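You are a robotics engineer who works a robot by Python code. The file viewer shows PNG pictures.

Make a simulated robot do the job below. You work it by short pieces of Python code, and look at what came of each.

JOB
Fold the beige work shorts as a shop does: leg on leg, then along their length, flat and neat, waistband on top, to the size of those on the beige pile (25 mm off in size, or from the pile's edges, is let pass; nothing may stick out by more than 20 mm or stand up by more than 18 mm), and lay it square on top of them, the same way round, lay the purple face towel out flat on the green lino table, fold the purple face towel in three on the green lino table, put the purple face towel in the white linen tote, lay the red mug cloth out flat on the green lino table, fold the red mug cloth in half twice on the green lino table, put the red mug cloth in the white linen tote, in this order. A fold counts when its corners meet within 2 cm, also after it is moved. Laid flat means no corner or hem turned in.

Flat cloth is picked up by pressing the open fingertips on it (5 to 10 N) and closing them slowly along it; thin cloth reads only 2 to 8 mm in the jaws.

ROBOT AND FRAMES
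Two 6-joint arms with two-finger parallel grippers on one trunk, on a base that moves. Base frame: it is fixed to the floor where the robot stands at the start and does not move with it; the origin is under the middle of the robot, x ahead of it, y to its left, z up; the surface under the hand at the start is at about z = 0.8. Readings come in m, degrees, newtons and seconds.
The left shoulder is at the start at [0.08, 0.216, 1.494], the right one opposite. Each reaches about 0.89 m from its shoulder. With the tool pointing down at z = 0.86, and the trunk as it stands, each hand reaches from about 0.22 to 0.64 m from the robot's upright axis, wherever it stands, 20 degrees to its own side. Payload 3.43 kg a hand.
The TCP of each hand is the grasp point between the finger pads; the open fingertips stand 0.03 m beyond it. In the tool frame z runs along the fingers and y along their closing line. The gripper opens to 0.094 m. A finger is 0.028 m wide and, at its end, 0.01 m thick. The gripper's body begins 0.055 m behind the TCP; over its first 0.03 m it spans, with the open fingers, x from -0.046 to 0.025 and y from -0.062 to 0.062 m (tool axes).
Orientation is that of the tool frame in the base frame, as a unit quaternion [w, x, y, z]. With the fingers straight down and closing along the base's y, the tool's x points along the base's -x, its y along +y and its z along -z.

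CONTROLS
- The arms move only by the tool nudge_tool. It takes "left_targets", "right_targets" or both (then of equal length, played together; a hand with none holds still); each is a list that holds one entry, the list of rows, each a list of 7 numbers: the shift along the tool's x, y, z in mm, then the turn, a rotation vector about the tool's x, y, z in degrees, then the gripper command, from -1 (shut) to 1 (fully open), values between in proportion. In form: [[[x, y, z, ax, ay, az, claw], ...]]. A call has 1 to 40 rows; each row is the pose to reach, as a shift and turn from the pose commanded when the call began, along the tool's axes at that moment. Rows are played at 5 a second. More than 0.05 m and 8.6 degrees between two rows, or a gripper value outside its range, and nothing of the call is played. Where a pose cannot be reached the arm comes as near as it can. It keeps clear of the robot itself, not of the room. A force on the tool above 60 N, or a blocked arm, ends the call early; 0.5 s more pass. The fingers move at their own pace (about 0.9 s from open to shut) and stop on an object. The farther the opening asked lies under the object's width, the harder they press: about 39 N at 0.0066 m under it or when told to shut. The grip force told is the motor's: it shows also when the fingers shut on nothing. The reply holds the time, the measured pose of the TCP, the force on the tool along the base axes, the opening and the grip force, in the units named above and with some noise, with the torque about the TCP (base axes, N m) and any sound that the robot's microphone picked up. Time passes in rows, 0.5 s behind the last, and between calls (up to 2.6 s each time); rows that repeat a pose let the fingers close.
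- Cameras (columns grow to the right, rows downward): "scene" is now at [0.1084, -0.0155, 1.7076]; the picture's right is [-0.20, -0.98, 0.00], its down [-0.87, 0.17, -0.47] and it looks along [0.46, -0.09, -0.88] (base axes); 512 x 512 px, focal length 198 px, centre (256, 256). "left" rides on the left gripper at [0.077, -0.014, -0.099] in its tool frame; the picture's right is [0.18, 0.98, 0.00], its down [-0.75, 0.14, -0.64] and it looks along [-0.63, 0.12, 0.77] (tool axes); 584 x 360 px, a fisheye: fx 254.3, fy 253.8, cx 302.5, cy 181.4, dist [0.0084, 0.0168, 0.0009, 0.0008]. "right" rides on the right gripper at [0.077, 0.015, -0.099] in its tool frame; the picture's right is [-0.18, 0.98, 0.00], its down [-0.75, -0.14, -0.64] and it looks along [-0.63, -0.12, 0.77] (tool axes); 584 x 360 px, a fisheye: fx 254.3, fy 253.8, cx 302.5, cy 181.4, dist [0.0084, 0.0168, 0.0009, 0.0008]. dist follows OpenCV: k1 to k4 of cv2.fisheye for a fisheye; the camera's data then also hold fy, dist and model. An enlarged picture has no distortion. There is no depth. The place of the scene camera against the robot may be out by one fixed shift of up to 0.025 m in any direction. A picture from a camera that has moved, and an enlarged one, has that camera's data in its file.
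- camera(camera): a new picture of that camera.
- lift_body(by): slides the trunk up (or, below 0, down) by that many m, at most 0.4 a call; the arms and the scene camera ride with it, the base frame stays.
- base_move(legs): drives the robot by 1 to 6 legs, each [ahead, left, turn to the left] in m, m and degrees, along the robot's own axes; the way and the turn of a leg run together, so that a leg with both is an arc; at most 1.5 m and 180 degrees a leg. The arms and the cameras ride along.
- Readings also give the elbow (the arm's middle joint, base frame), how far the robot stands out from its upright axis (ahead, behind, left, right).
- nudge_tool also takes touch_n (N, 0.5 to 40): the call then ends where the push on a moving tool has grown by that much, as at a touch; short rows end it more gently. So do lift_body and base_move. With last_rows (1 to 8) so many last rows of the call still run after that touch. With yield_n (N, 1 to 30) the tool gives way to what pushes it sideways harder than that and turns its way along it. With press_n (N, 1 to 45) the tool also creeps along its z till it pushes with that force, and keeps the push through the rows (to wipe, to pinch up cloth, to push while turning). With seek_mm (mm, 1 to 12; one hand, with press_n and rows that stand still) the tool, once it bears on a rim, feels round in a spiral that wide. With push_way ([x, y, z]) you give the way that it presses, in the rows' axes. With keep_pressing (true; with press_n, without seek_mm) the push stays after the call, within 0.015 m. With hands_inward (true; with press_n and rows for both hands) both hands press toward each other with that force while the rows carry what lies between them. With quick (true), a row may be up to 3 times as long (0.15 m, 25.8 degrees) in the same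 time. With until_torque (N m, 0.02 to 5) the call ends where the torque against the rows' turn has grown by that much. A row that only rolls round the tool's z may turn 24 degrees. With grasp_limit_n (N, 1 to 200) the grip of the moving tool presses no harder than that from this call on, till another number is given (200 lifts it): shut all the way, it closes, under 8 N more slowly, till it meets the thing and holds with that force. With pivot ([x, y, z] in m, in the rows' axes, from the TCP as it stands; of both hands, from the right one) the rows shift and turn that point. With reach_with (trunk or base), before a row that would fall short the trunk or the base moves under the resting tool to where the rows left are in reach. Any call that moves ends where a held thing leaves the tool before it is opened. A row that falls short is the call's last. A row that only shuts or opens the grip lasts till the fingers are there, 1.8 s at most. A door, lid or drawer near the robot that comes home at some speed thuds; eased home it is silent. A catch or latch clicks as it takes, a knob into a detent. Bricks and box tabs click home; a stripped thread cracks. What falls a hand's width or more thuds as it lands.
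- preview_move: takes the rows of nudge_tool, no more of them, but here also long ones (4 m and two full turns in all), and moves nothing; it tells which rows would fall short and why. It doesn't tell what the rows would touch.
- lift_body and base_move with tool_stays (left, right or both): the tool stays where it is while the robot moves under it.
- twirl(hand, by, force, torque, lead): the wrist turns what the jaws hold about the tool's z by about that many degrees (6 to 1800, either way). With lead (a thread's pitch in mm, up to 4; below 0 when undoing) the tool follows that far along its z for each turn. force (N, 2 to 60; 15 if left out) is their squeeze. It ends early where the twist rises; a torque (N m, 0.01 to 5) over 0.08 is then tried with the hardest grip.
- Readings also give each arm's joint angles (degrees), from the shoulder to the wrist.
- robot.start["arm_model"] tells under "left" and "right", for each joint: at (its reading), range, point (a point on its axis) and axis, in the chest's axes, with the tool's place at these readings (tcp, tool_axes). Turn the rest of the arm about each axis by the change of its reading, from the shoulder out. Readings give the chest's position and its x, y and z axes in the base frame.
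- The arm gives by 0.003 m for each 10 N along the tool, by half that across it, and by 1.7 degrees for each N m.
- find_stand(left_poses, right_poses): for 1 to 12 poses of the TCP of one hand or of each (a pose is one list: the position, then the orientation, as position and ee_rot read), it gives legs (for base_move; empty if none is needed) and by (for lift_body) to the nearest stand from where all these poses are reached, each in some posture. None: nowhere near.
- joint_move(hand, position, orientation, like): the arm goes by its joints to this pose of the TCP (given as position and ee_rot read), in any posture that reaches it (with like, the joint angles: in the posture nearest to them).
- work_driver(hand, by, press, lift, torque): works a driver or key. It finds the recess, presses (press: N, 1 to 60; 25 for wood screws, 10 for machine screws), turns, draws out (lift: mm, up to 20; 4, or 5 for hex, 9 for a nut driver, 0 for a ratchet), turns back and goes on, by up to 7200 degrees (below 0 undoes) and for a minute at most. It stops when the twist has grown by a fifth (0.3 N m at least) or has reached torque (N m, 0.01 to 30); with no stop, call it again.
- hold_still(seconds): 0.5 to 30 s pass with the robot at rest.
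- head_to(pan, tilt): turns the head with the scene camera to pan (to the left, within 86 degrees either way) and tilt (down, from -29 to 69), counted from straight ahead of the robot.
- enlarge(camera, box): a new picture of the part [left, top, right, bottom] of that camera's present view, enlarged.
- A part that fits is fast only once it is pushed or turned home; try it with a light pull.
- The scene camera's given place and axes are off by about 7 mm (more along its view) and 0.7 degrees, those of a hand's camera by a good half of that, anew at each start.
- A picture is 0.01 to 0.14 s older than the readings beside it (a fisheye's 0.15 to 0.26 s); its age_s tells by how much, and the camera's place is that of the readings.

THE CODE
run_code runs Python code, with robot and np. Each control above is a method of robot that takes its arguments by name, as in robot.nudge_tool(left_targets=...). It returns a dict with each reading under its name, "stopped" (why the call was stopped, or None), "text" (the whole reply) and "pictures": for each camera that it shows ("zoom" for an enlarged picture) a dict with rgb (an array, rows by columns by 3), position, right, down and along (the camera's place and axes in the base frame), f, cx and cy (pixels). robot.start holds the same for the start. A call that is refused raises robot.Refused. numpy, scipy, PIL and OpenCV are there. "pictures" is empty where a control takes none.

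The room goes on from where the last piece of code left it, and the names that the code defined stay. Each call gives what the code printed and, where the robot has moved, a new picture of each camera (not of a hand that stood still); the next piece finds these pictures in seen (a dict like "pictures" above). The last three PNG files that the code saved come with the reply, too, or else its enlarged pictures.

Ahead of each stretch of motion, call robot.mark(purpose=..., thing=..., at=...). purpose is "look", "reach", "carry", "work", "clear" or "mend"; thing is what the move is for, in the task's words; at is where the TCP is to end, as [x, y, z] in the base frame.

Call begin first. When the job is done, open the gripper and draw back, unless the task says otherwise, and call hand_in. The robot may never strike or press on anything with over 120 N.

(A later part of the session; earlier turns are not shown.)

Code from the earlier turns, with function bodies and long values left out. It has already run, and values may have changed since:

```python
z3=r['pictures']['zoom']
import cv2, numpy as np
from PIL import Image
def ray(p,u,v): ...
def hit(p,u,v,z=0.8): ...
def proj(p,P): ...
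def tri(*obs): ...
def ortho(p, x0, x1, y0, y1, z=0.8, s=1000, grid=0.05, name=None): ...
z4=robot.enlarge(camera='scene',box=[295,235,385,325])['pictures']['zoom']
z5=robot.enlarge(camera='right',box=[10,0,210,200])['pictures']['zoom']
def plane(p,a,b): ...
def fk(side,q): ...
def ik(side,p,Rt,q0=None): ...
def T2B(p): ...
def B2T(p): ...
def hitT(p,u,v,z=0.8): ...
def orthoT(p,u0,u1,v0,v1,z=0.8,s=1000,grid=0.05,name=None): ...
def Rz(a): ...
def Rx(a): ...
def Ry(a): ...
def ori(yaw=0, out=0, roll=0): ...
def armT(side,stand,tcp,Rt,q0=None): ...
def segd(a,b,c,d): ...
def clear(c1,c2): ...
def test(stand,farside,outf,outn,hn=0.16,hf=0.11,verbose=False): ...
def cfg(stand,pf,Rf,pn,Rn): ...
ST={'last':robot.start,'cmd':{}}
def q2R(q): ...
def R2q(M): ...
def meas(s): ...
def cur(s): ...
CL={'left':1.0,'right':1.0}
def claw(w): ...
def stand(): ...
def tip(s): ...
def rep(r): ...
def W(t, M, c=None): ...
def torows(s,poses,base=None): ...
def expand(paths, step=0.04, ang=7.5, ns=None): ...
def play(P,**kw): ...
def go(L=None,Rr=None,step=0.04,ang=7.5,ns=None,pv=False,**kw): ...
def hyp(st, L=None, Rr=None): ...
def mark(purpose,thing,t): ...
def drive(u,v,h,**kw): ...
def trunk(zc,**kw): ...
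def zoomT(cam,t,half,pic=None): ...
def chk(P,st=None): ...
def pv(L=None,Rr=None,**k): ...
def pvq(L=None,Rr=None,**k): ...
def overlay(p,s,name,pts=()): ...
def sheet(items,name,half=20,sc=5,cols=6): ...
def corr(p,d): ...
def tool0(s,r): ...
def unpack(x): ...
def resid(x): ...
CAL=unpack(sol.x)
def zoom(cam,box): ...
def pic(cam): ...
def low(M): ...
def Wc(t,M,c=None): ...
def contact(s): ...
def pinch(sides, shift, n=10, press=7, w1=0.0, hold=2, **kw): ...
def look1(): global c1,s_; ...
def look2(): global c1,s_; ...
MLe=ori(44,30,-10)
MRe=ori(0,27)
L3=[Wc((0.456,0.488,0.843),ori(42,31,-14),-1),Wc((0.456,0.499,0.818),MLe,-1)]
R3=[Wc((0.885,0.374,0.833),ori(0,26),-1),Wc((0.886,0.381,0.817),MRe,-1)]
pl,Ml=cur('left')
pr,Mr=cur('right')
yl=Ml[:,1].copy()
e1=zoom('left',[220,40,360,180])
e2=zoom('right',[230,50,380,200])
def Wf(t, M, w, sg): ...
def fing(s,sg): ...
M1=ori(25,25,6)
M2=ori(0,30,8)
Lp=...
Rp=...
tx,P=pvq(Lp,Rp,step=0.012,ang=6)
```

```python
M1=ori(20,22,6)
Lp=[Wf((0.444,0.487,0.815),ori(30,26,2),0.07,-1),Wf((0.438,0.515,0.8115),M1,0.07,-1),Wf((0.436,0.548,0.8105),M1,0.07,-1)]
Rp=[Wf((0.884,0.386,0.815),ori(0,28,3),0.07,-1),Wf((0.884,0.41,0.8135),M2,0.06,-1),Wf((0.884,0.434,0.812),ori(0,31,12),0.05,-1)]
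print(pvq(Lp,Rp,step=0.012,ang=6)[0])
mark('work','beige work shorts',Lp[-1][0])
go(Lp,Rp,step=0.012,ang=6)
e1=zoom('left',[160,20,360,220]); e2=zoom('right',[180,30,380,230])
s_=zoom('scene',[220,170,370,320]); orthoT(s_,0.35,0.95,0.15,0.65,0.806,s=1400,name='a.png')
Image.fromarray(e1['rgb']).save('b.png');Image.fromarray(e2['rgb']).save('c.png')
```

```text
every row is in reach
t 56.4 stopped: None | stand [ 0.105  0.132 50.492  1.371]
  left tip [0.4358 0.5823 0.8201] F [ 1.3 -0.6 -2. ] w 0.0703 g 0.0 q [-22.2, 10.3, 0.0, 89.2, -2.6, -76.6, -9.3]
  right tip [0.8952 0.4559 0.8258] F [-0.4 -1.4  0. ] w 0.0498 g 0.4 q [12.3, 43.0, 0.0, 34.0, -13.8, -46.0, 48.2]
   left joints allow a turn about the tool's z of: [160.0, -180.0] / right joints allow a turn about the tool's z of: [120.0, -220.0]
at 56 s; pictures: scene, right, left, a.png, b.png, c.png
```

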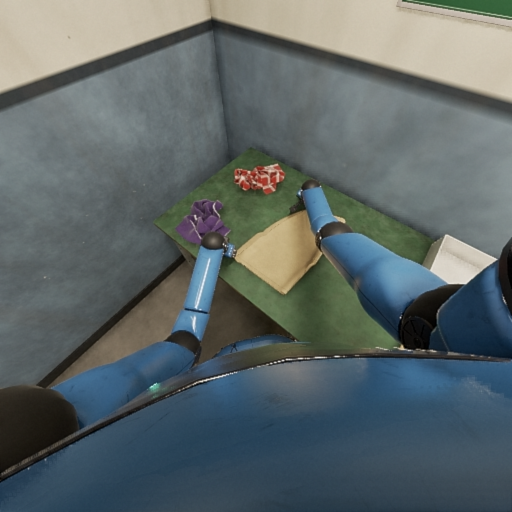

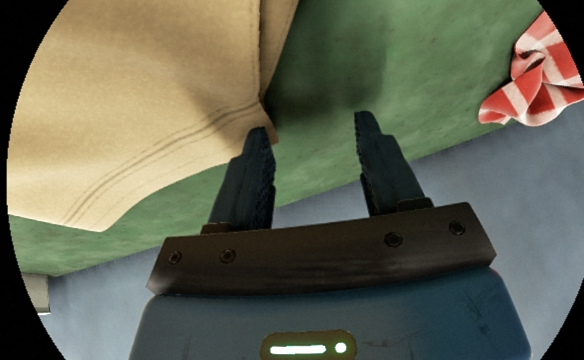

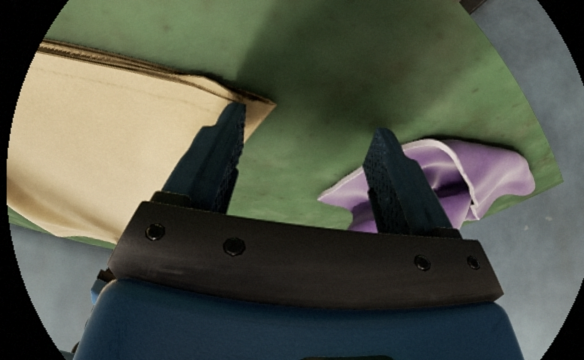

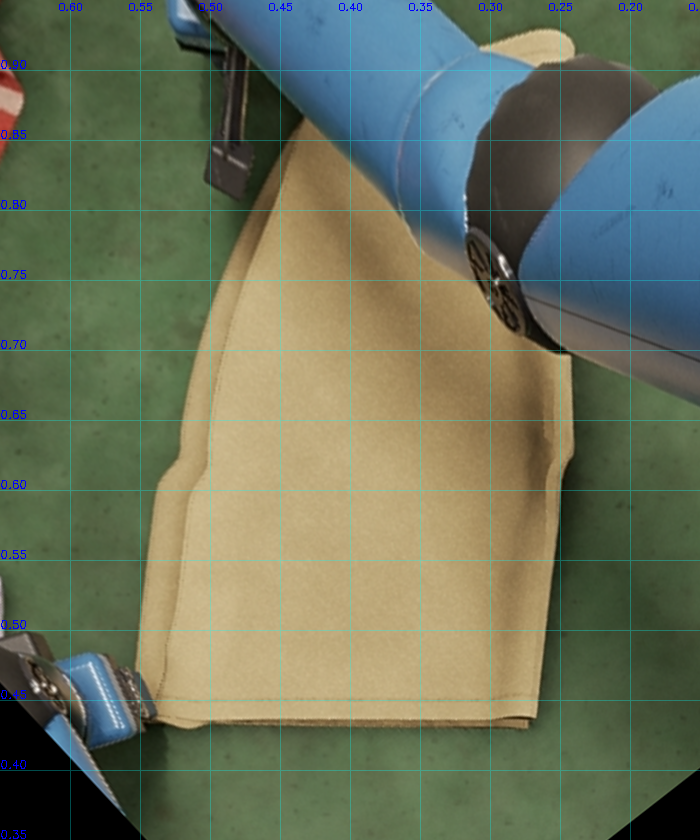

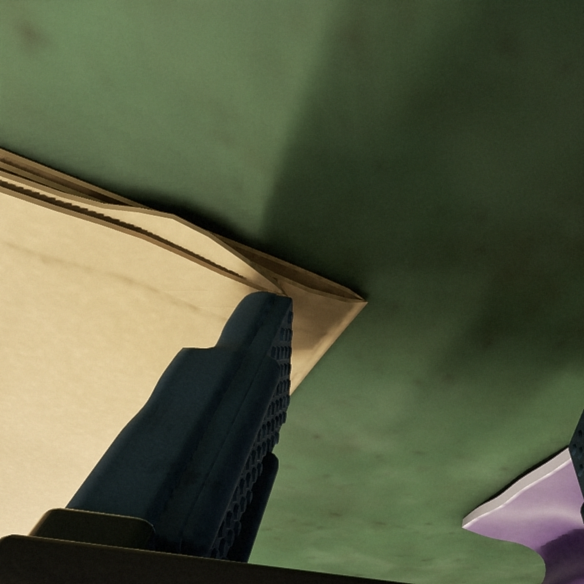

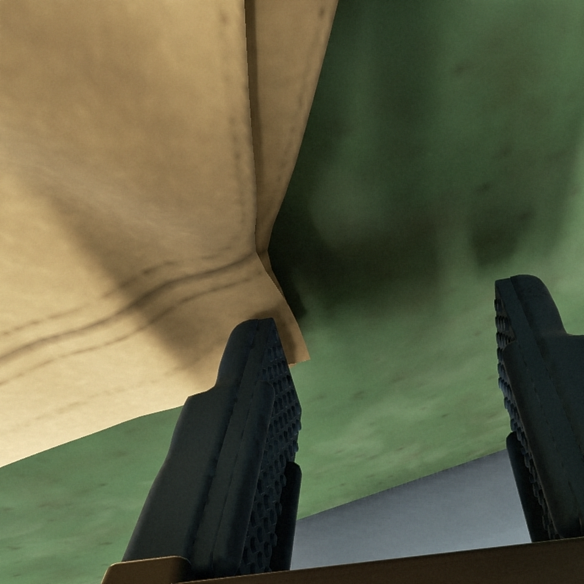

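```python
def ori2(yaw,out,roll=0,phi=0): return Ry(-phi)@ori(yaw,out,roll)
def two(st,Lw,Rw):
    a=armT('left',st,*Lw[:2]); b=armT('right',st,*Rw[:2])
    print('L',a[0].round()[[0,1,3,4,5,6]],round(a[1],1),'R',b[0].round()[[0,1,3,4,5,6]],round(b[1],1),'clear %.3f'%clear(a[2],b[2]),'elb %.2f'%a[2][0][1][2])
for zc in (1.371,1.33):
  for yaw,out in ((45,30),(45,38),(55,38),(35,30)):
    print(zc,yaw,out,end=' '); two((0.15,0.335,0,zc),Wc((0.90,0.415,0.803),ori(-yaw,out)),Wc((0.90,0.255,0.803),ori(yaw,out)))
for st in ((0.15,0.335,0,1.35),(0.02,0.335,0,1.35),(0.02,0.335,0,1.47)):
  print(st)
  for u,z,yaw,out,phi in ((0.8,0.9,55,35,5),(0.70,0.99,75,30,20),(0.58,0.99,90,25,25),(0.48,0.9,110,25,15),(0.39,0.82,130,25,0),(0.39,0.82,130,25,15)):
    print(u,z,end=' '); two(st,Wc((u,0.405,z),ori2(-yaw,out,0,phi)),Wc((u,0.265,z),ori2(yaw,out,0,phi)))
```

```text
1.371 45 30 L [ -6.  53.  12.  26. -43. -54.] 11.5 R [ -6.  53.  12.  26. -43. -54.] 11.5 clear 0.107 elb 1.18
1.371 45 38 L [ -4.  51.  12.  39. -39. -66.] 3.5 R [ -4.  51.  12.  39. -39. -66.] 3.5 clear 0.123 elb 1.17
1.371 55 38 L [ -3.  52.  12.  41. -44. -76.] 15.2 R [ -3.  52.  12.  41. -44. -76.] 15.2 clear 0.131 elb 1.18
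1.371 35 30 L [ -7.  53.  12.  21. -39. -41.] 4.3 R [ -7.  53.  12.  21. -39. -41.] 4.3 clear 0.098 elb 1.18
1.33 45 30 L [ -6.  49.  28.  23. -55. -49.] 0.0 R [ -6.  49.  28.  23. -55. -49.] 0.0 clear 0.106 elb 1.12
1.33 45 38 L [ -4.  42.  38.  30. -54. -53.] 0.0 R [ -4.  42.  38.  30. -54. -53.] 0.0 clear 0.123 elb 1.09
1.33 55 38 L [ -3.  50.  23.  37. -54. -70.] 0.0 R [ -3.  50.  23.  37. -54. -70.] 0.0 clear 0.133 elb 1.13
1.33 35 30 L [ -7.  44.  37.  16. -55. -34.] 0.0 R [ -7.  44.  37.  16. -55. -34.] 0.0 clear 0.098 elb 1.10
(0.15, 0.335, 0, 1.35)
0.8 0.9 L [ -5.  22.  86.  26. -80. -49.] 0.0 R [ -5.  22.  86.  26. -80. -49.] 0.0 clear 0.106 elb 1.03
0.7 0.99 L [ -7.  11. 119.  26. -98. -63.] 0.0 R [ -7.  11. 119.  26. -98. -63.] 0.0 clear 0.104 elb 1.00
0.58 0.99 L [ -13.   -3.  139.   20. -105.  -72.] 0.0 R [ -13.   -3.  139.   20. -105.  -72.] 0.0 clear 0.091 elb 0.99
0.48 0.9 L [ -16.  -16.  136.   22. -107.  -88.] 0.0 R [ -16.  -16.  136.   22. -107.  -88.] 0.0 clear 0.088 elb 0.99
0.39 0.82 L [ -20.  -20.  124.   25. -111. -102.] 0.0 R [ -20.  -20.  124.   25. -111. -102.] 0.0 clear 0.079 elb 1.00
0.39 0.82 L [ -27.  -29.  131.   18.  -95. -103.] 0.0 R [ -27.  -29.  131.   18.  -95. -103.] 0.0 clear 0.079 elb 1.01
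(0.02, 0.335, 0, 1.35)
0.8 0.9 L [ -4.  49.  39.  30. -63. -60.] 0.0 R [ -4.  49.  39.  30. -63. -60.] 0.0 clear 0.106 elb 1.14
0.7 0.99 L [ -5.  29.  90.  26. -89. -68.] 0.0 R [ -5.  29.  90.  26. -89. -68.] 0.0 clear 0.104 elb 1.05
0.58 0.99 L [  -9.   15.  116.   22. -102.  -77.] 0.0 R [  -9.   15.  116.   22. -102.  -77.] 0.0 clear 0.091 elb 1.01
0.48 0.9 L [ -10.    4.  116.   23. -108.  -93.] 0.0 R [ -10.    4.  116.   23. -108.  -93.] 0.0 clear 0.088 elb 0.99
0.39 0.82 L [ -13.    0.  106.   25. -115. -108.] 2.1 R [ -13.    0.  106.   25. -115. -108.] 2.0 clear 0.078 elb 0.99
0.39 0.82 L [ -15.   -8.  116.   19. -103. -112.] 0.0 R [ -15.   -8.  116.   19. -103. -112.] 0.0 clear 0.079 elb 0.99
(0.02, 0.335, 0, 1.47)
0.8 0.9 L [ -5.  52.  12.  39. -38. -75.] 31.1 R [ -5.  52.  12.  39. -38. -75.] 31.1 clear 0.105 elb 1.28
0.7 0.99 L [ -5.  25.  76.  28. -72. -77.] 0.0 R [ -5.  25.  76.  28. -72. -77.] 0.0 clear 0.104 elb 1.16
0.58 0.99 L [ -9.   7. 103.  21. -82. -85.] 0.0 R [ -9.   7. 103.  21. -82. -85.] 0.0 clear 0.091 elb 1.12
0.48 0.9 L [ -10.    0.   98.   22.  -89. -101.] 0.0 R [ -10.    0.   98.   22.  -89. -101.] 0.0 clear 0.088 elb 1.11
0.39 0.82 L [ -13.    1.   83.   22.  -96. -117.] 0.0 R [ -13.    1.   83.   22.  -96. -117.] 0.0 clear 0.079 elb 1.11
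0.39 0.82 L [ -15.   -8.   94.   19.  -83. -119.] 0.0 R [ -15.   -8.   94.   19.  -83. -119.] 0.0 clear 0.079 elb 1.11
at 56 s; pictures: none, as the robot has not moved
```

```python
def RF(x,y,z,st=None):
    st=stand() if st is None else st
    return np.array([st[0],st[1],0])+Rz(st[2])@np.array([x,y,z])
h=stand()[2]
pl,Ml=cur('left'); pr,Mr=cur('right')
Lp=[(pl+[0,0.008,0.035],Ml,claw(0.06)),W(RF(0.58,0.22,0.93),ori(h-30,28),claw(0.055))]
Rp=[(pr+[-0.008,0.0,0.035],Mr,claw(0.055)),W(RF(0.66,-0.25,0.93),ori(h+0,28),claw(0.055))]
print(pvq(Lp,Rp)[0])
mark('clear','beige work shorts',Lp[-1][0])
go(Lp,Rp)
mark('reach','beige work shorts',(0.89,0.415,0.84))
drive(0.145,0.335,0)
trunk(1.33)
print(ST['last']['head pan, tilt'])
s_=zoom('scene',[140,140,340,340]); orthoT(s_,0.35,0.98,0.15,0.65,0.806,s=1400,name='a.png'); Image.fromarray(s_['rgb']).resize((900,900),Image.BICUBIC).save('b.png')
```

```text
every row is in reach
t 58.6 stopped: None | stand [ 0.106  0.132 50.492  1.371]
  left tip [0.3043 0.7171 0.9316] F [0.2 0.8 0. ] w 0.0554 g 0.0 q [8.4, 11.6, 0.0, 106.3, 17.2, -95.2, -33.5]
  right tip [0.7178 0.4805 0.9313] F [-0.3  1.4 -0.4] w 0.0548 g 0.0 q [4.4, 20.9, 0.0, 92.8, 2.3, -85.8, -4.1]
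   left joints allow a turn about the tool's z of: [130.0, -200.0] / right joints allow a turn about the tool's z of: [170.0, -160.0]
t 61.5 stopped: None | stand [ 0.143  0.336 -0.055  1.371]
  left tip [0.7216 0.5548 0.9318] F [-0.3  0.8 -2.2] w 0.0554 g 0.2 q [8.3, 11.6, 0.0, 106.3, 17.1, -95.2, -33.4]
  right tip [0.8019 0.0849 0.9316] F [ 2.3  0.6 -1.6] w 0.0548 g 0.1 q [4.4, 20.9, 0.0, 92.8, 2.3, -85.8, -4.0]
t 62.6 stopped: None | stand [ 0.144  0.337 -0.055  1.33 ]
  left tip [0.7218 0.5551 0.8911] F [0.3 0.9 1.4] w 0.0554 g 0.0 q [8.3, 11.6, 0.0, 106.3, 17.1, -95.1, -33.5]
  right tip [0.8024 0.0851 0.8916] F [-0.1  0.6 -0.6] w 0.0548 g 0.0 q [4.4, 21.0, 0.0, 92.7, 2.3, -85.8, -4.0]
[-11.3, 62.2]
at 63 s; pictures: scene, right, left, a.png, b.png
```

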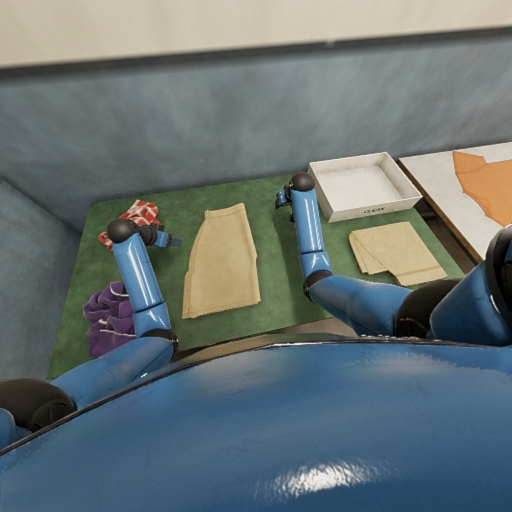

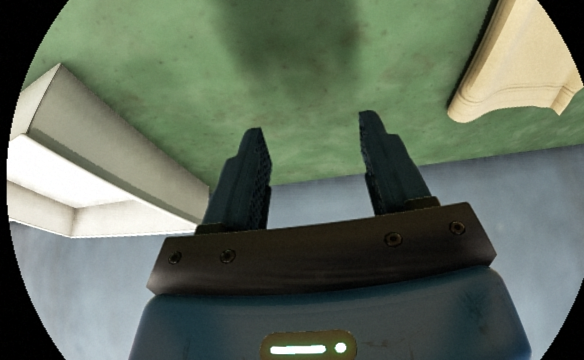

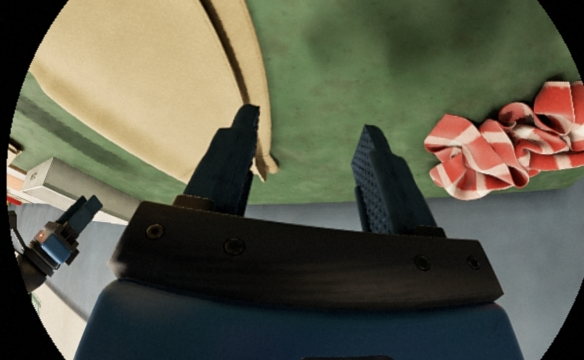

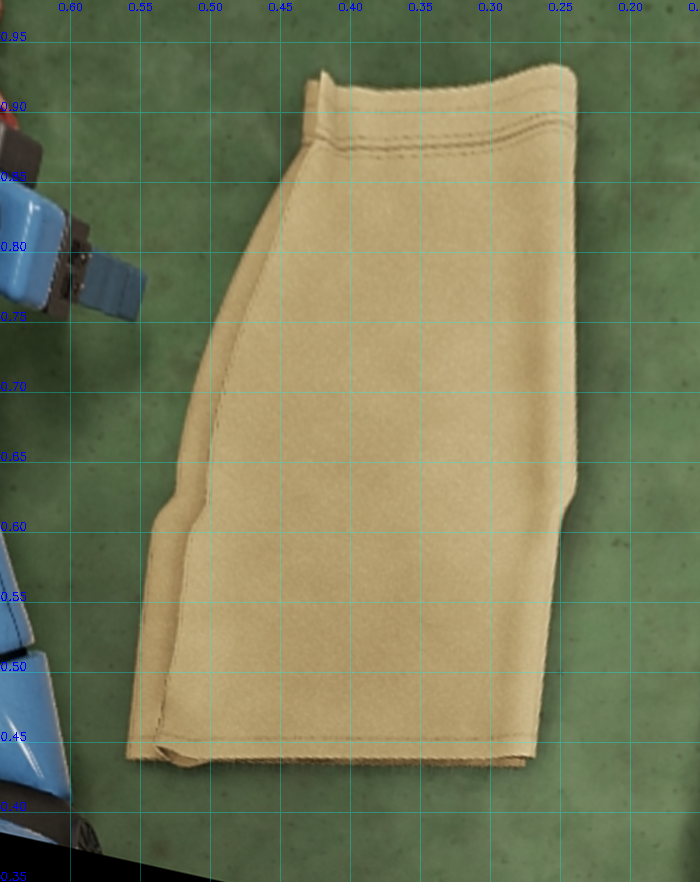

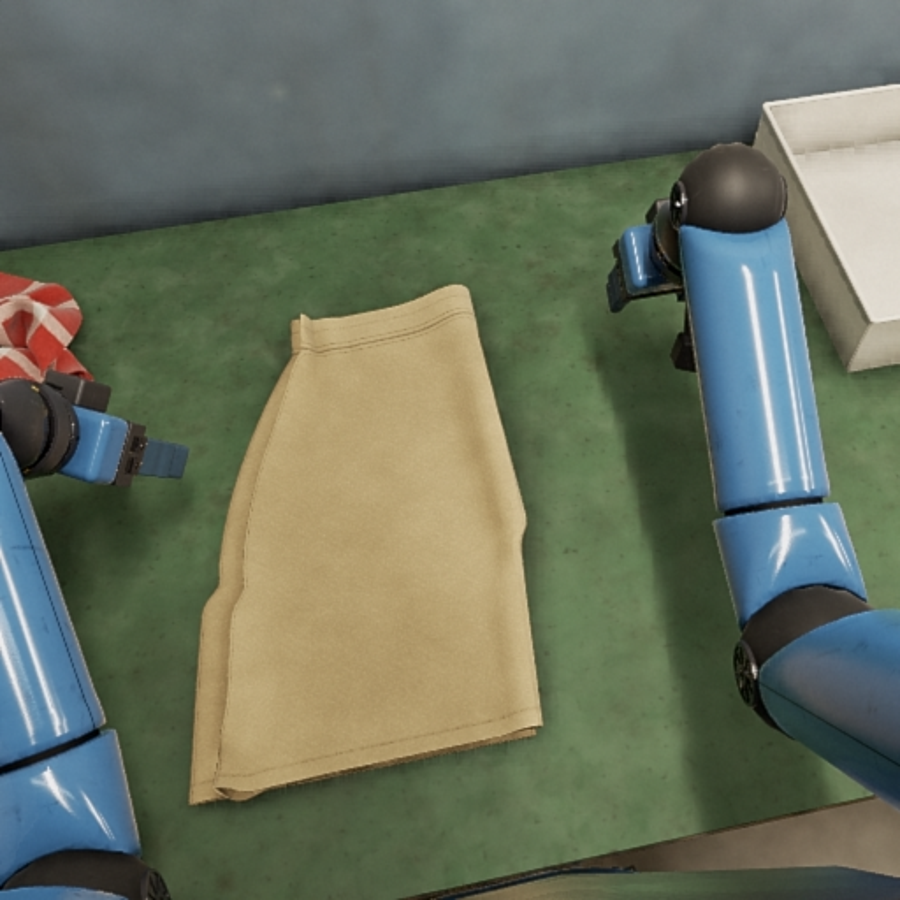

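```python
Md=ori(-84,8)
Lp=[Wc((0.60,0.53,0.85),ori(-65,16),claw(0.08)),Wc((0.553,0.513,0.818),Md,claw(0.088))]
print(pvq(Lp+[Wc((0.553,0.513,0.80),Md)])[0])
mark('reach','beige work shorts',(0.553,0.513,0.835))
go(Lp,step=0.035)
go([Wc((0.553,0.513,0.80),Md)],step=0.003,touch_n=5)
print(contact('left'))
e1=zoom('left',[150,0,450,250])
```

```text
every row is in reach
t 65.6 stopped: None | stand [ 0.144  0.336 -0.055  1.33 ]
  left tip [0.5546 0.498  0.8194] F [ 2.1 -1.6 -0.6] w 0.0884 g 0.1 q [-3.7, -2.9, 0.0, 115.0, 8.4, -110.4, -77.3]
  right tip [0.8025 0.085  0.891 ] F [ 1.9  0.4 -1.5] w 0.0548 g 0.1 q [4.4, 21.0, 0.0, 92.7, 2.3, -85.8, -4.0]
   left joints allow a turn about the tool's z of: [90.0, -250.0]
t 67.5 stopped: stopped in row 6 (left hand): the force on the tool changed by as much as was asked; the commanded pose now lies on the row's line, as far along as the tool got | stand [ 0.144  0.337 -0.055  1.33 ]
  left tip [0.5542 0.4983 0.8065] F [-1.  -0.1  2.6] w 0.0785 g 0.4 q [-3.7, -3.2, 0.0, 113.0, 8.3, -108.5, -77.7]
  right tip [0.8023 0.0851 0.8909] F [ 0.8  0.5 -1.1] w 0.0548 g 0.0 q [4.4, 21.0, 0.0, 92.7, 2.3, -85.8, -4.0]
   left joints allow a turn about the tool's z of: [90.0, -250.0] / stopped in row 6 (left hand): the force on the tool changed by as much as was asked; the commanded pose now lies on the row's line, as far along as the tool got
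[0.5527 0.5121 0.8046]
at 68 s; pictures: scene, left, 141_zoom.png
```

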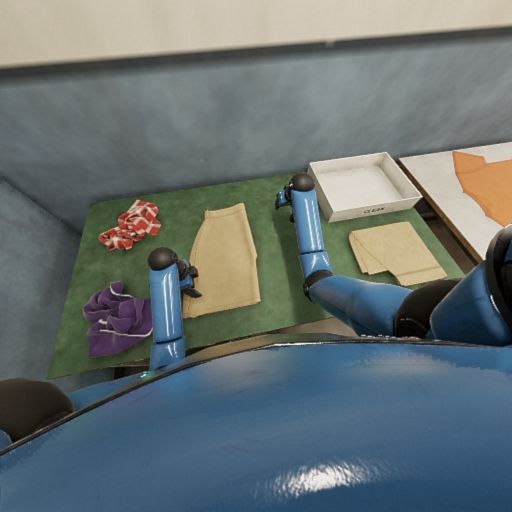

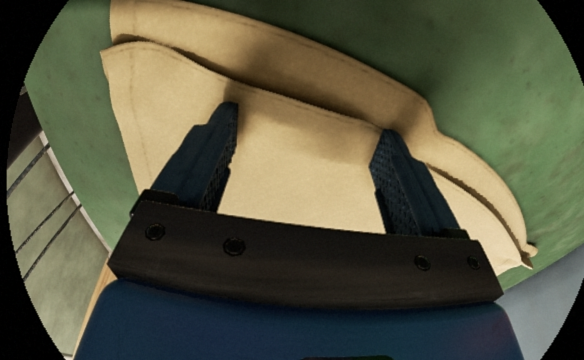

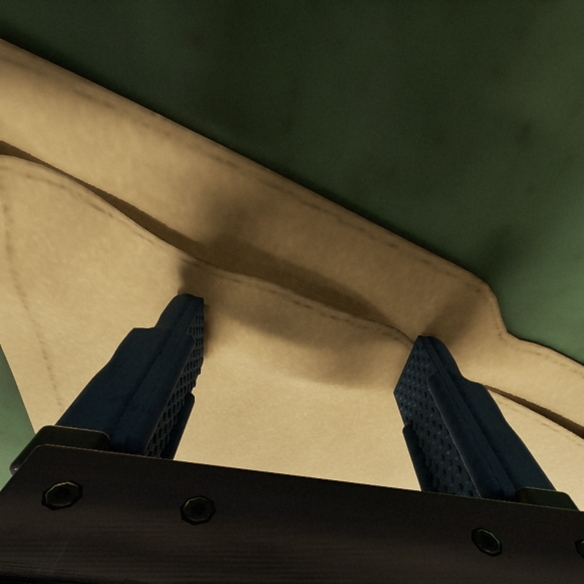

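```python
CL['left']=claw(0.0785)
p,M=cur('left')
mark('work','beige work shorts',p+[-0.002,0.014,0])
go([(p+[-0.002,0.014,0.0],M,None)],step=0.004)
e1=zoom('left',[150,0,450,250])
s_=zoom('scene',[160,180,310,330]); orthoT(s_,0.35,0.98,0.15,0.65,0.806,s=1400,name='a.png'); Image.fromarray(e1['rgb']).save('b.png')
```

```text
t 68.9 stopped: None | stand [ 0.144  0.336 -0.055  1.33 ]
  left tip [0.5516 0.5118 0.8066] F [ 2.9 -4.2  0.2] w 0.0785 g 0.0 q [-1.2, -3.9, 0.0, 113.7, 8.5, -108.6, -80.0]
  right tip [0.8026 0.085  0.8909] F [ 0.8  0.5 -1.2] w 0.0548 g 0.0 q [4.4, 21.0, 0.0, 92.7, 2.3, -85.8, -4.0]
   left joints allow a turn about the tool's z of: [90.0, -250.0]
at 69 s; pictures: scene, left, a.png, b.png
```

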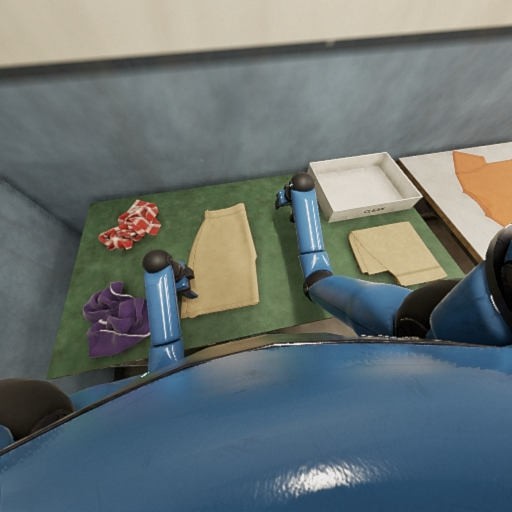

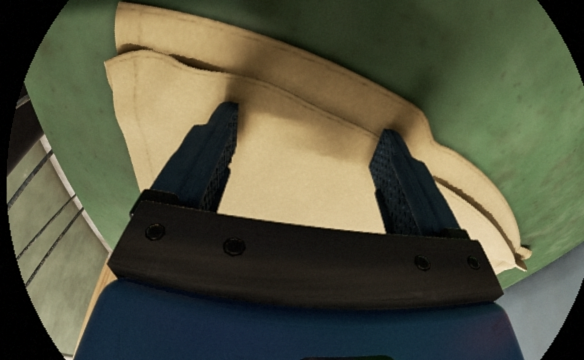

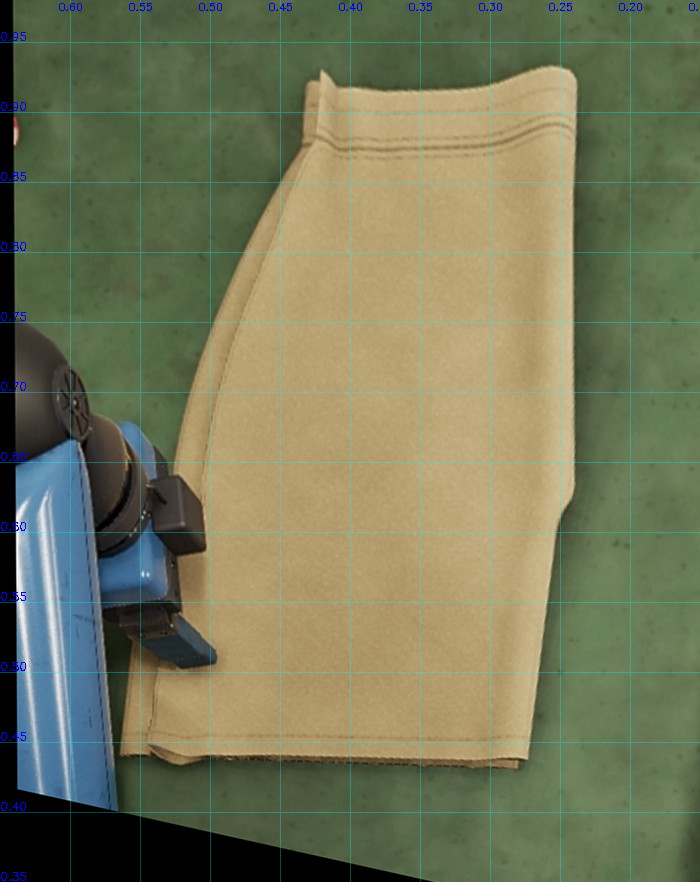

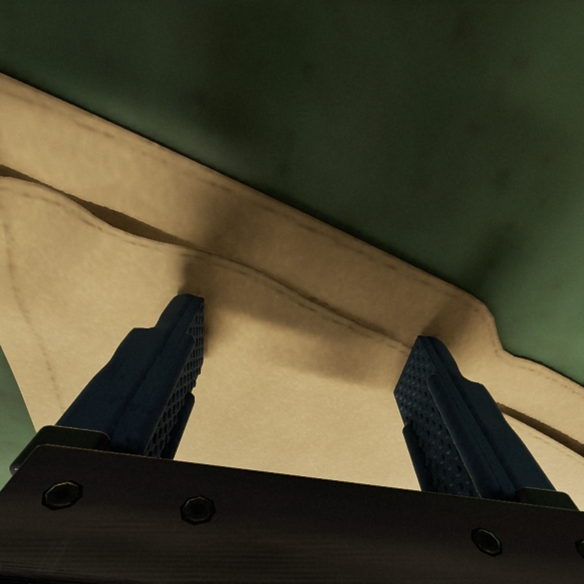

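```python
g1=zoom('scene',[342,200,452,310])
Image.fromarray(g1['rgb']).resize((1024,1024),Image.BICUBIC).save('a.png')
Image.fromarray(z5['rgb'][180:560,130:420]).resize((290*3,380*3),Image.BICUBIC).save('b.png')
Image.fromarray(z4['rgb']).resize((1024,1024),Image.BICUBIC).save('c.png')
```

```text
at 69 s; pictures: a.png, b.png, c.png
```

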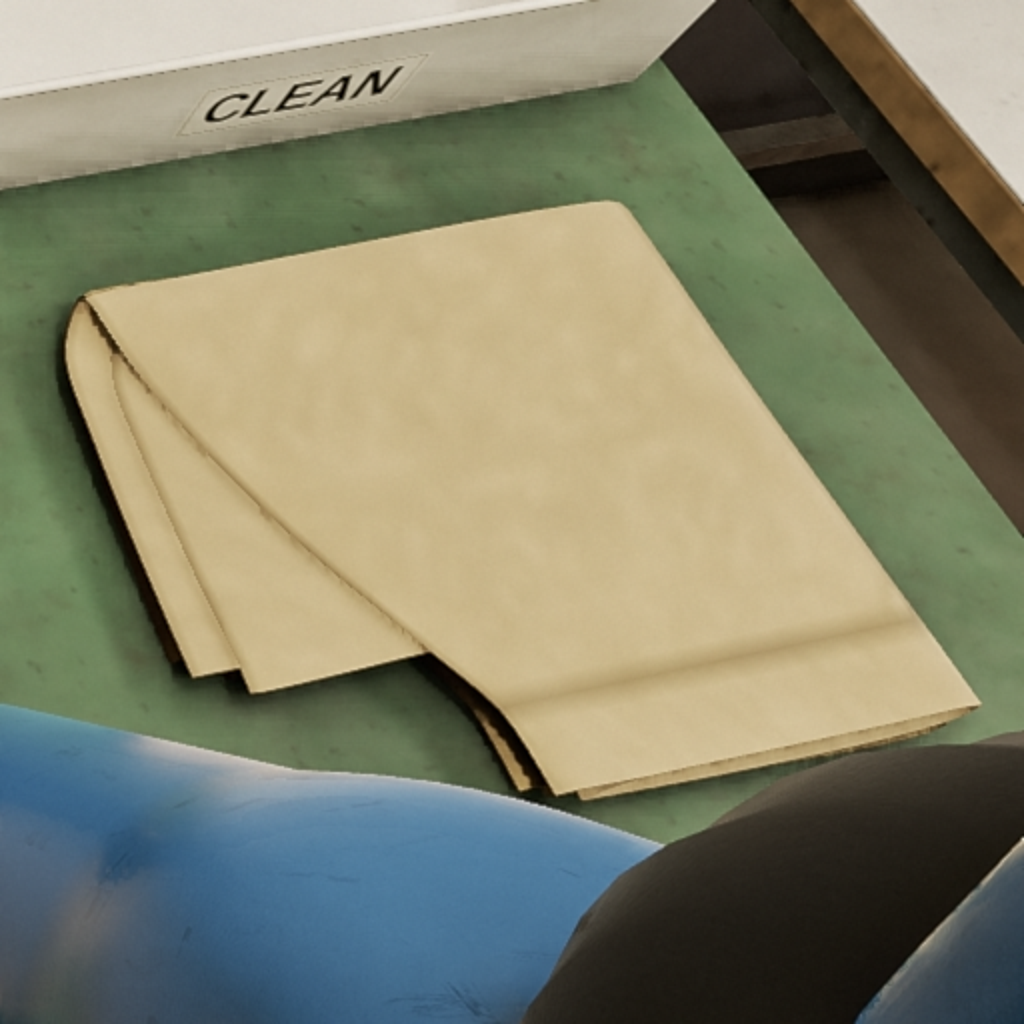

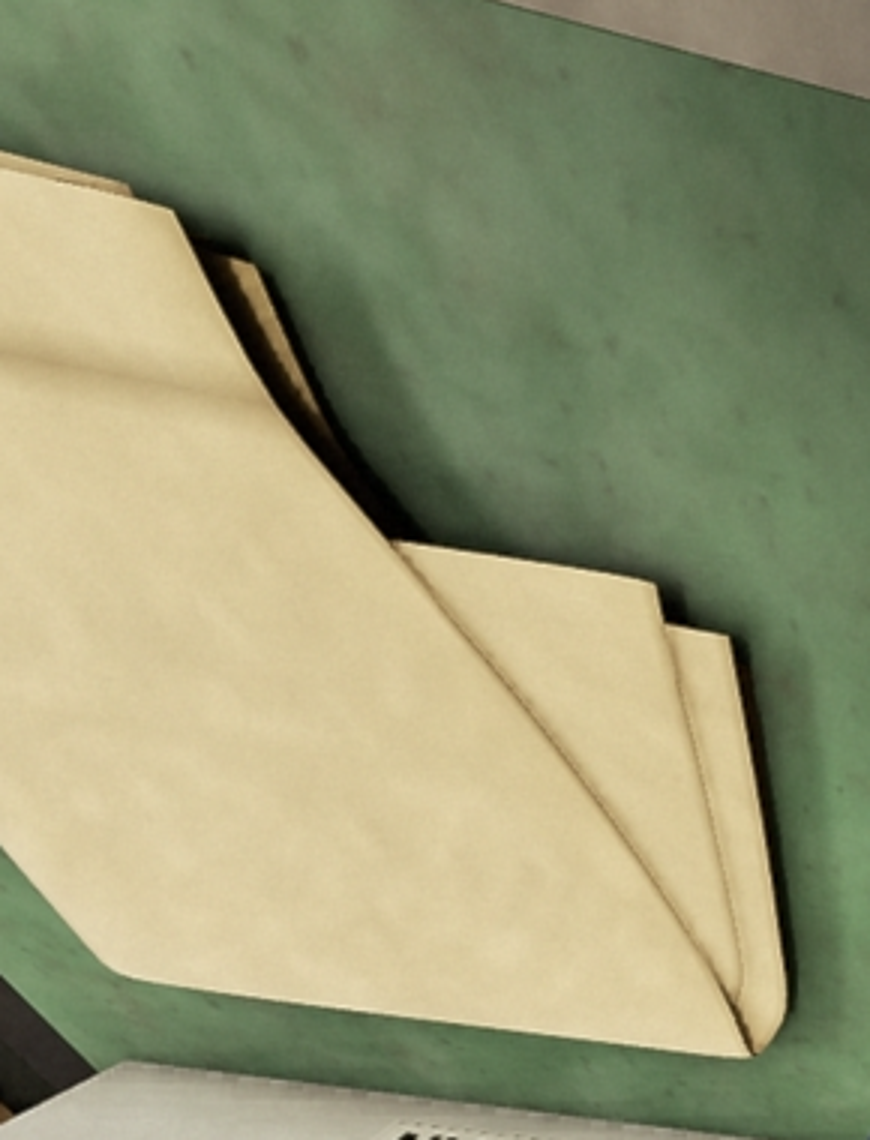

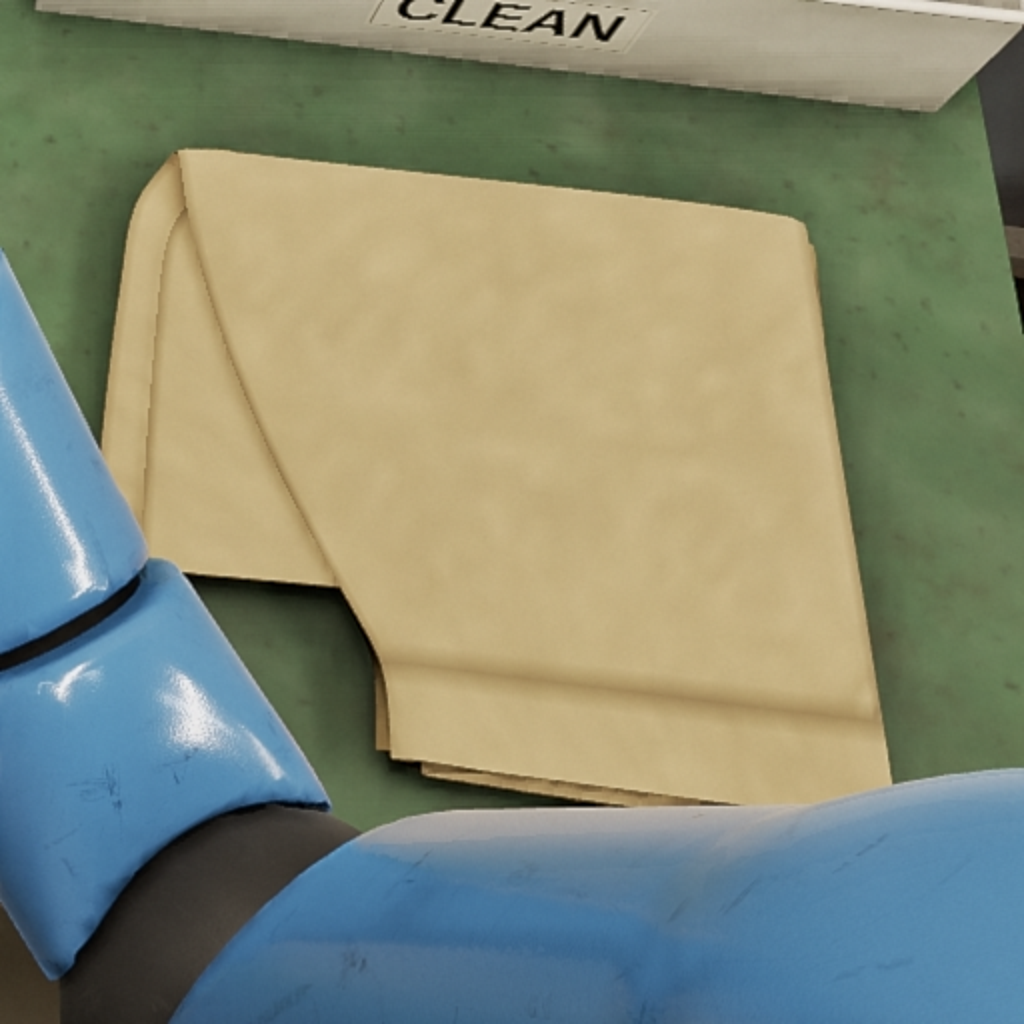

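```python
Z4=corr(z4,CAL['scene']); Z5=corr(z5,CAL['right']); Z3=corr(z3,CAL['scene'])
def B5(x,y): return (Z5,130+x/3-0.33,180+y/3-0.33)
def H(p,x,y): return (p,x/2-0.25,y/2-0.25)
pts={'hemLower':[H(g1,191,677),B5(729,634)],'hemUpper':[H(g1,249,693),B5(655,582)],'waistTopL':[H(g1,554,795),B5(174,208),H(Z4,390,758)],
'waist2':[H(g1,582,799),B5(128,184),H(Z4,422,776)],'waistLow':[H(g1,519,791),B5(255,262),H(Z4,376,749)],'farL':[H(g1,84,294),B5(755,1056),H(Z4,178,151)],
'farR':[H(g1,618,202),B5(115,972),H(Z4,802,219)],'waistR':[H(g1,981,705),(Z3,378,497)]}
for k,o in pts.items():
    P_=tri(*o); print(k,B2T(P_),[ (proj(p,P_)-[u,v]).round(1).tolist() for p,u,v in o])
g2=zoom('scene',[295,130,435,270]); Image.fromarray(g2['rgb']).resize((1024,1024),Image.BICUBIC).save('a.png')
Image.fromarray(z3['rgb']).resize((1024,1024),Image.BICUBIC).save('b.png')
orthoT(g1,0.33,0.72,-0.53,-0.1,0.825,s=2000,grid=0.02,name='c.png')
```

```text
hemLower [ 0.4567 -0.1445  0.8265] [[-0.7, -0.6], [-0.6, -0.8]]
hemUpper [ 0.4482 -0.1738  0.8126] [[-0.9, -0.1], [-0.8, -0.5]]
waistTopL [ 0.3777 -0.2691  0.8192] [[-1.4, -0.1], [-1.4, -1.7], [0.7, -0.5]]
waist2 [ 0.3744 -0.2836  0.8134] [[-1.7, 0.3], [-1.6, -2.4], [1.2, -1.3]]
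waistLow [ 0.3856 -0.2689  0.803 ] [[-1.5, -0.3], [-1.4, -1.6], [0.6, -0.3]]
farL [ 0.6456 -0.1847  0.826 ] [[-0.9, 1.2], [-1.1, -0.7], [-0.3, -2.3]]
farR [ 0.639  -0.4557  0.8303] [[-0.0, -1.5], [-0.7, -1.5], [-0.7, -0.7]]
waistR [ 0.3746 -0.4543  0.8315] [[-0.1, -3.4], [-0.7, 2.2]]
at 69 s; pictures: a.png, b.png, c.png
```

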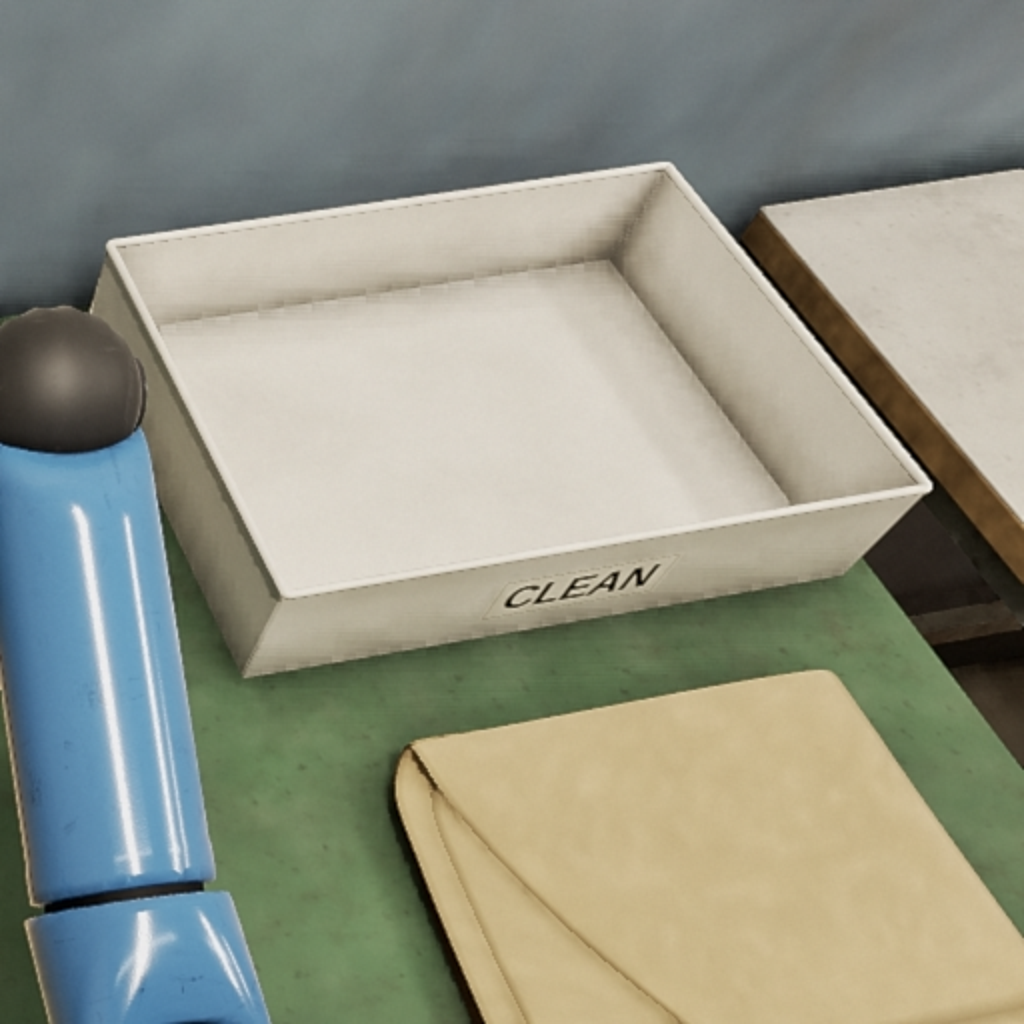

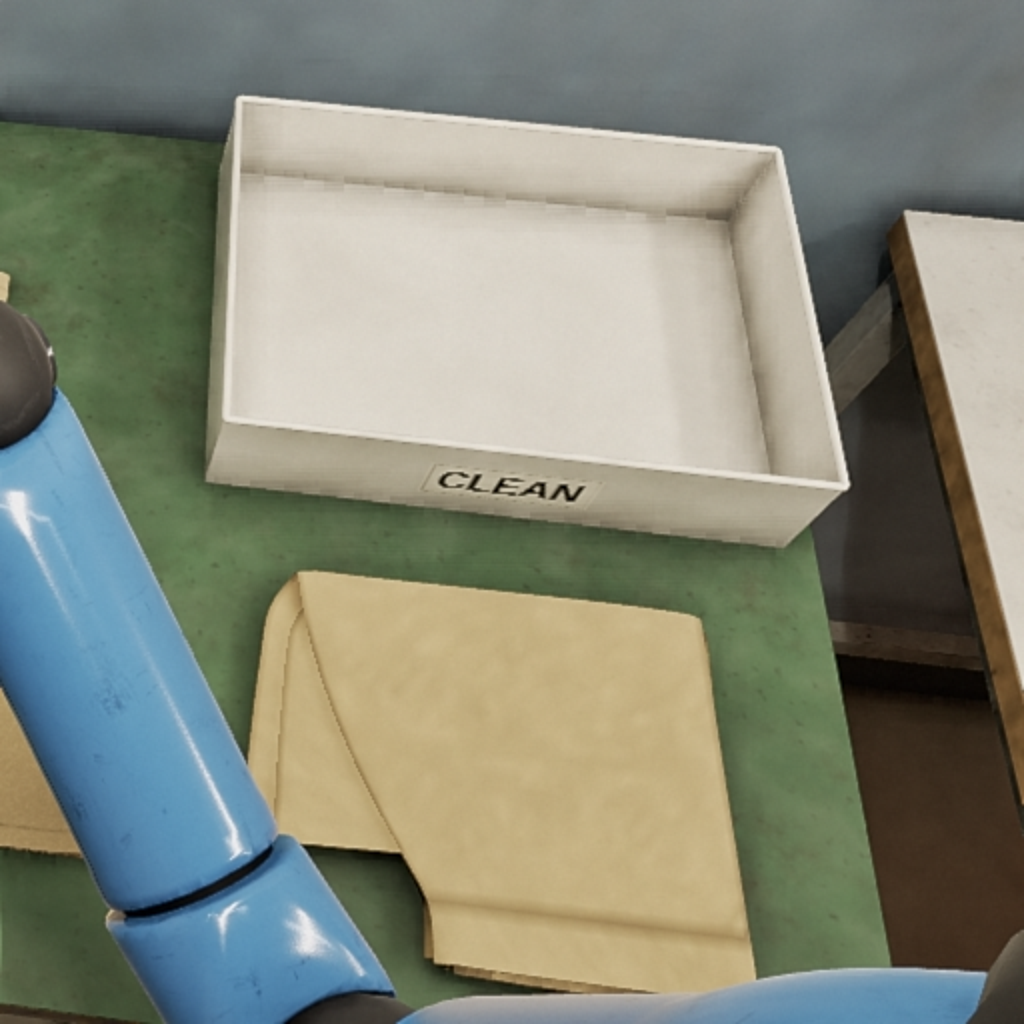

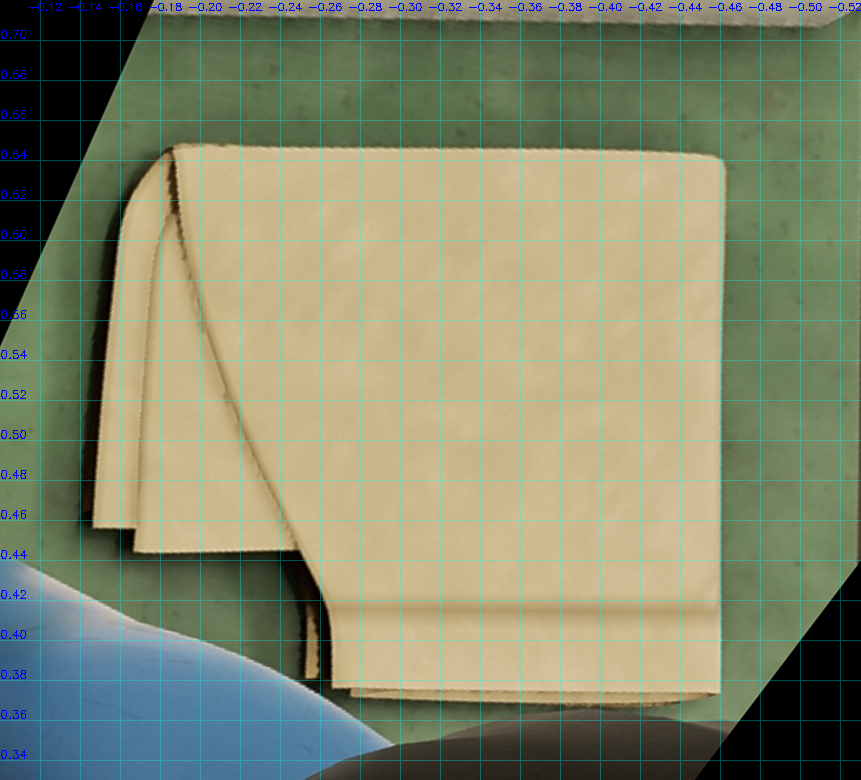

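```python
ML=ori(-45,33,-3.5); MR=ori(45,33,3.5); c55=claw(0.056)
tl=np.array([0.921,0.433,0])+Rz(-45)@np.array([-0.003,-0.025,0]); tr=np.array([0.915,0.238,0])+Rz(45)@np.array([-0.003,0.025,0])
p,M=cur('left')
Lp=[(p+[0,0,0.025],M,None),Wc((0.72,0.48,0.865),ori(-62,22),claw(0.065)),Wc(tl+[0,0,0.842],ML,c55)]
pr,Mr=cur('right')
Rp=[(pr,Mr,None),Wc((0.835,0.165,0.875),ori(22,30),c55),Wc(tr+[0,0,0.842],MR,c55)]
tx,P=pvq(Lp+[Wc(tl+[0,0,0.797],ML)],Rp+[Wc(tr+[0,0,0.797],MR)]); print(tx)
if tx.startswith('every'):
    mark('reach','beige work shorts',tl+[0,0,0.86])
    go(Lp,Rp)
    a1=zoom('left',[190,30,430,270]); a2=zoom('right',[190,30,430,270])
```

```text
left hand would fall short: row 13 (row 13: the arm is stretched; short by 0.006 m and 0.0 degrees; the last pose is in reach with the trunk moved by -0.15 m; with reach_
at 69 s; pictures: scene
```

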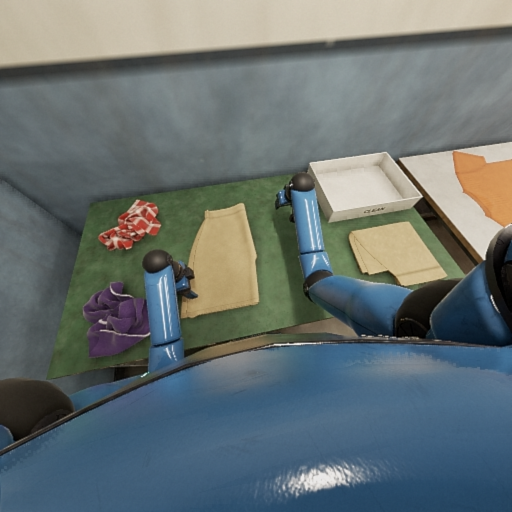

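```python
for yaw,out in ((45,38),(40,36),(40,40),(45,42)):
    ML=ori(-yaw,out,-3.5); MR=ori(yaw,out,3.5)
    tl=np.array([0.921,0.433,0])+Rz(-yaw)@np.array([-0.003,-0.025,0]); tr=np.array([0.915,0.238,0])+Rz(yaw)@np.array([-0.003,0.025,0])
    Lp=[(p+[0,0,0.025],M,None),Wc((0.72,0.48,0.865),ori(-62,22),claw(0.065)),Wc(tl+[0,0,0.842],ML,c55)]
    Rp=[(pr,Mr,None),Wc((0.835,0.165,0.875),ori(22,30),c55),Wc(tr+[0,0,0.842],MR,c55)]
    tx,P=pvq(Lp+[Wc(tl+[0,0,0.797],ML)],Rp+[Wc(tr+[0,0,0.797],MR)]); print(yaw,out,tx[:90]); two(stand(),P['left'][-1],P['right'][-1])
```

```text
45 38 every row is in reach
L [ -3.  51.  19.  37. -48. -60.] 0.0 R [ -3.  47.  28.  35. -52. -57.] 0.0 clear 0.134 elb 1.13
40 36 every row is in reach
L [ -4.  49.  25.  30. -49. -50.] 0.0 R [ -4.  46.  31.  29. -52. -48.] 0.0 clear 0.122 elb 1.12
40 40 every row is in reach
L [ -4.  45.  32.  34. -49. -52.] 0.0 R [ -4.  42.  36.  33. -51. -50.] 0.0 clear 0.129 elb 1.10
45 42 every row is in reach
L [ -2.  47.  26.  40. -49. -62.] 0.0 R [ -2.  44.  32.  39. -51. -60.] 0.0 clear 0.141 elb 1.11
at 69 s; pictures: scene
```

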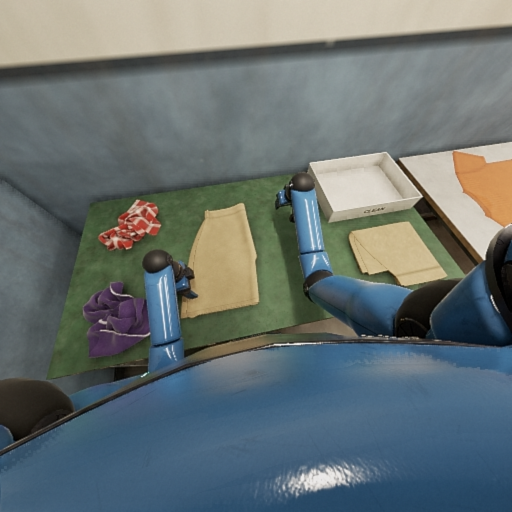

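```python
yaw,out=43,38
ML=ori(-yaw,out,-3.5); MR=ori(yaw,out,3.5)
tl=np.array([0.921,0.433,0])+Rz(-yaw)@np.array([-0.003,-0.025,0]); tr=np.array([0.915,0.238,0])+Rz(yaw)@np.array([-0.003,0.025,0])
Lp=[(p+[0,0,0.025],M,None),Wc((0.72,0.48,0.865),ori(-62,22),claw(0.065)),Wc(tl+[0,0,0.838],ML,c55)]
Rp=[(pr,Mr,None),Wc((0.835,0.165,0.875),ori(22,30),c55),Wc(tr+[0,0,0.838],MR,c55)]
mark('reach','beige work shorts',tl+[0,0,0.86])
go(Lp,Rp)
a1=zoom('left',[190,30,430,270]); a2=zoom('right',[190,30,430,270])
```

```text
t 72.1 stopped: None | stand [ 0.145  0.337 -0.055  1.33 ]
  left tip [0.9103 0.4097 0.8469] F [ 0.9  0.2 -1.5] w 0.0554 g 0.1 q [-3.3, 42.9, 0.0, 43.2, 30.0, -60.1, -47.6]
  right tip [0.9044 0.2613 0.846 ] F [ 0.5  0.7 -0.3] w 0.0548 g 0.1 q [-3.4, 41.4, 0.0, 46.1, 29.1, -61.4, -46.4]
   left joints allow a turn about the tool's z of: [120.0, -220.0] / right joints allow a turn about the tool's z of: [220.0, -120.0]
at 72 s; pictures: scene, right, left, 157_zoom.png, 158_zoom.png
```

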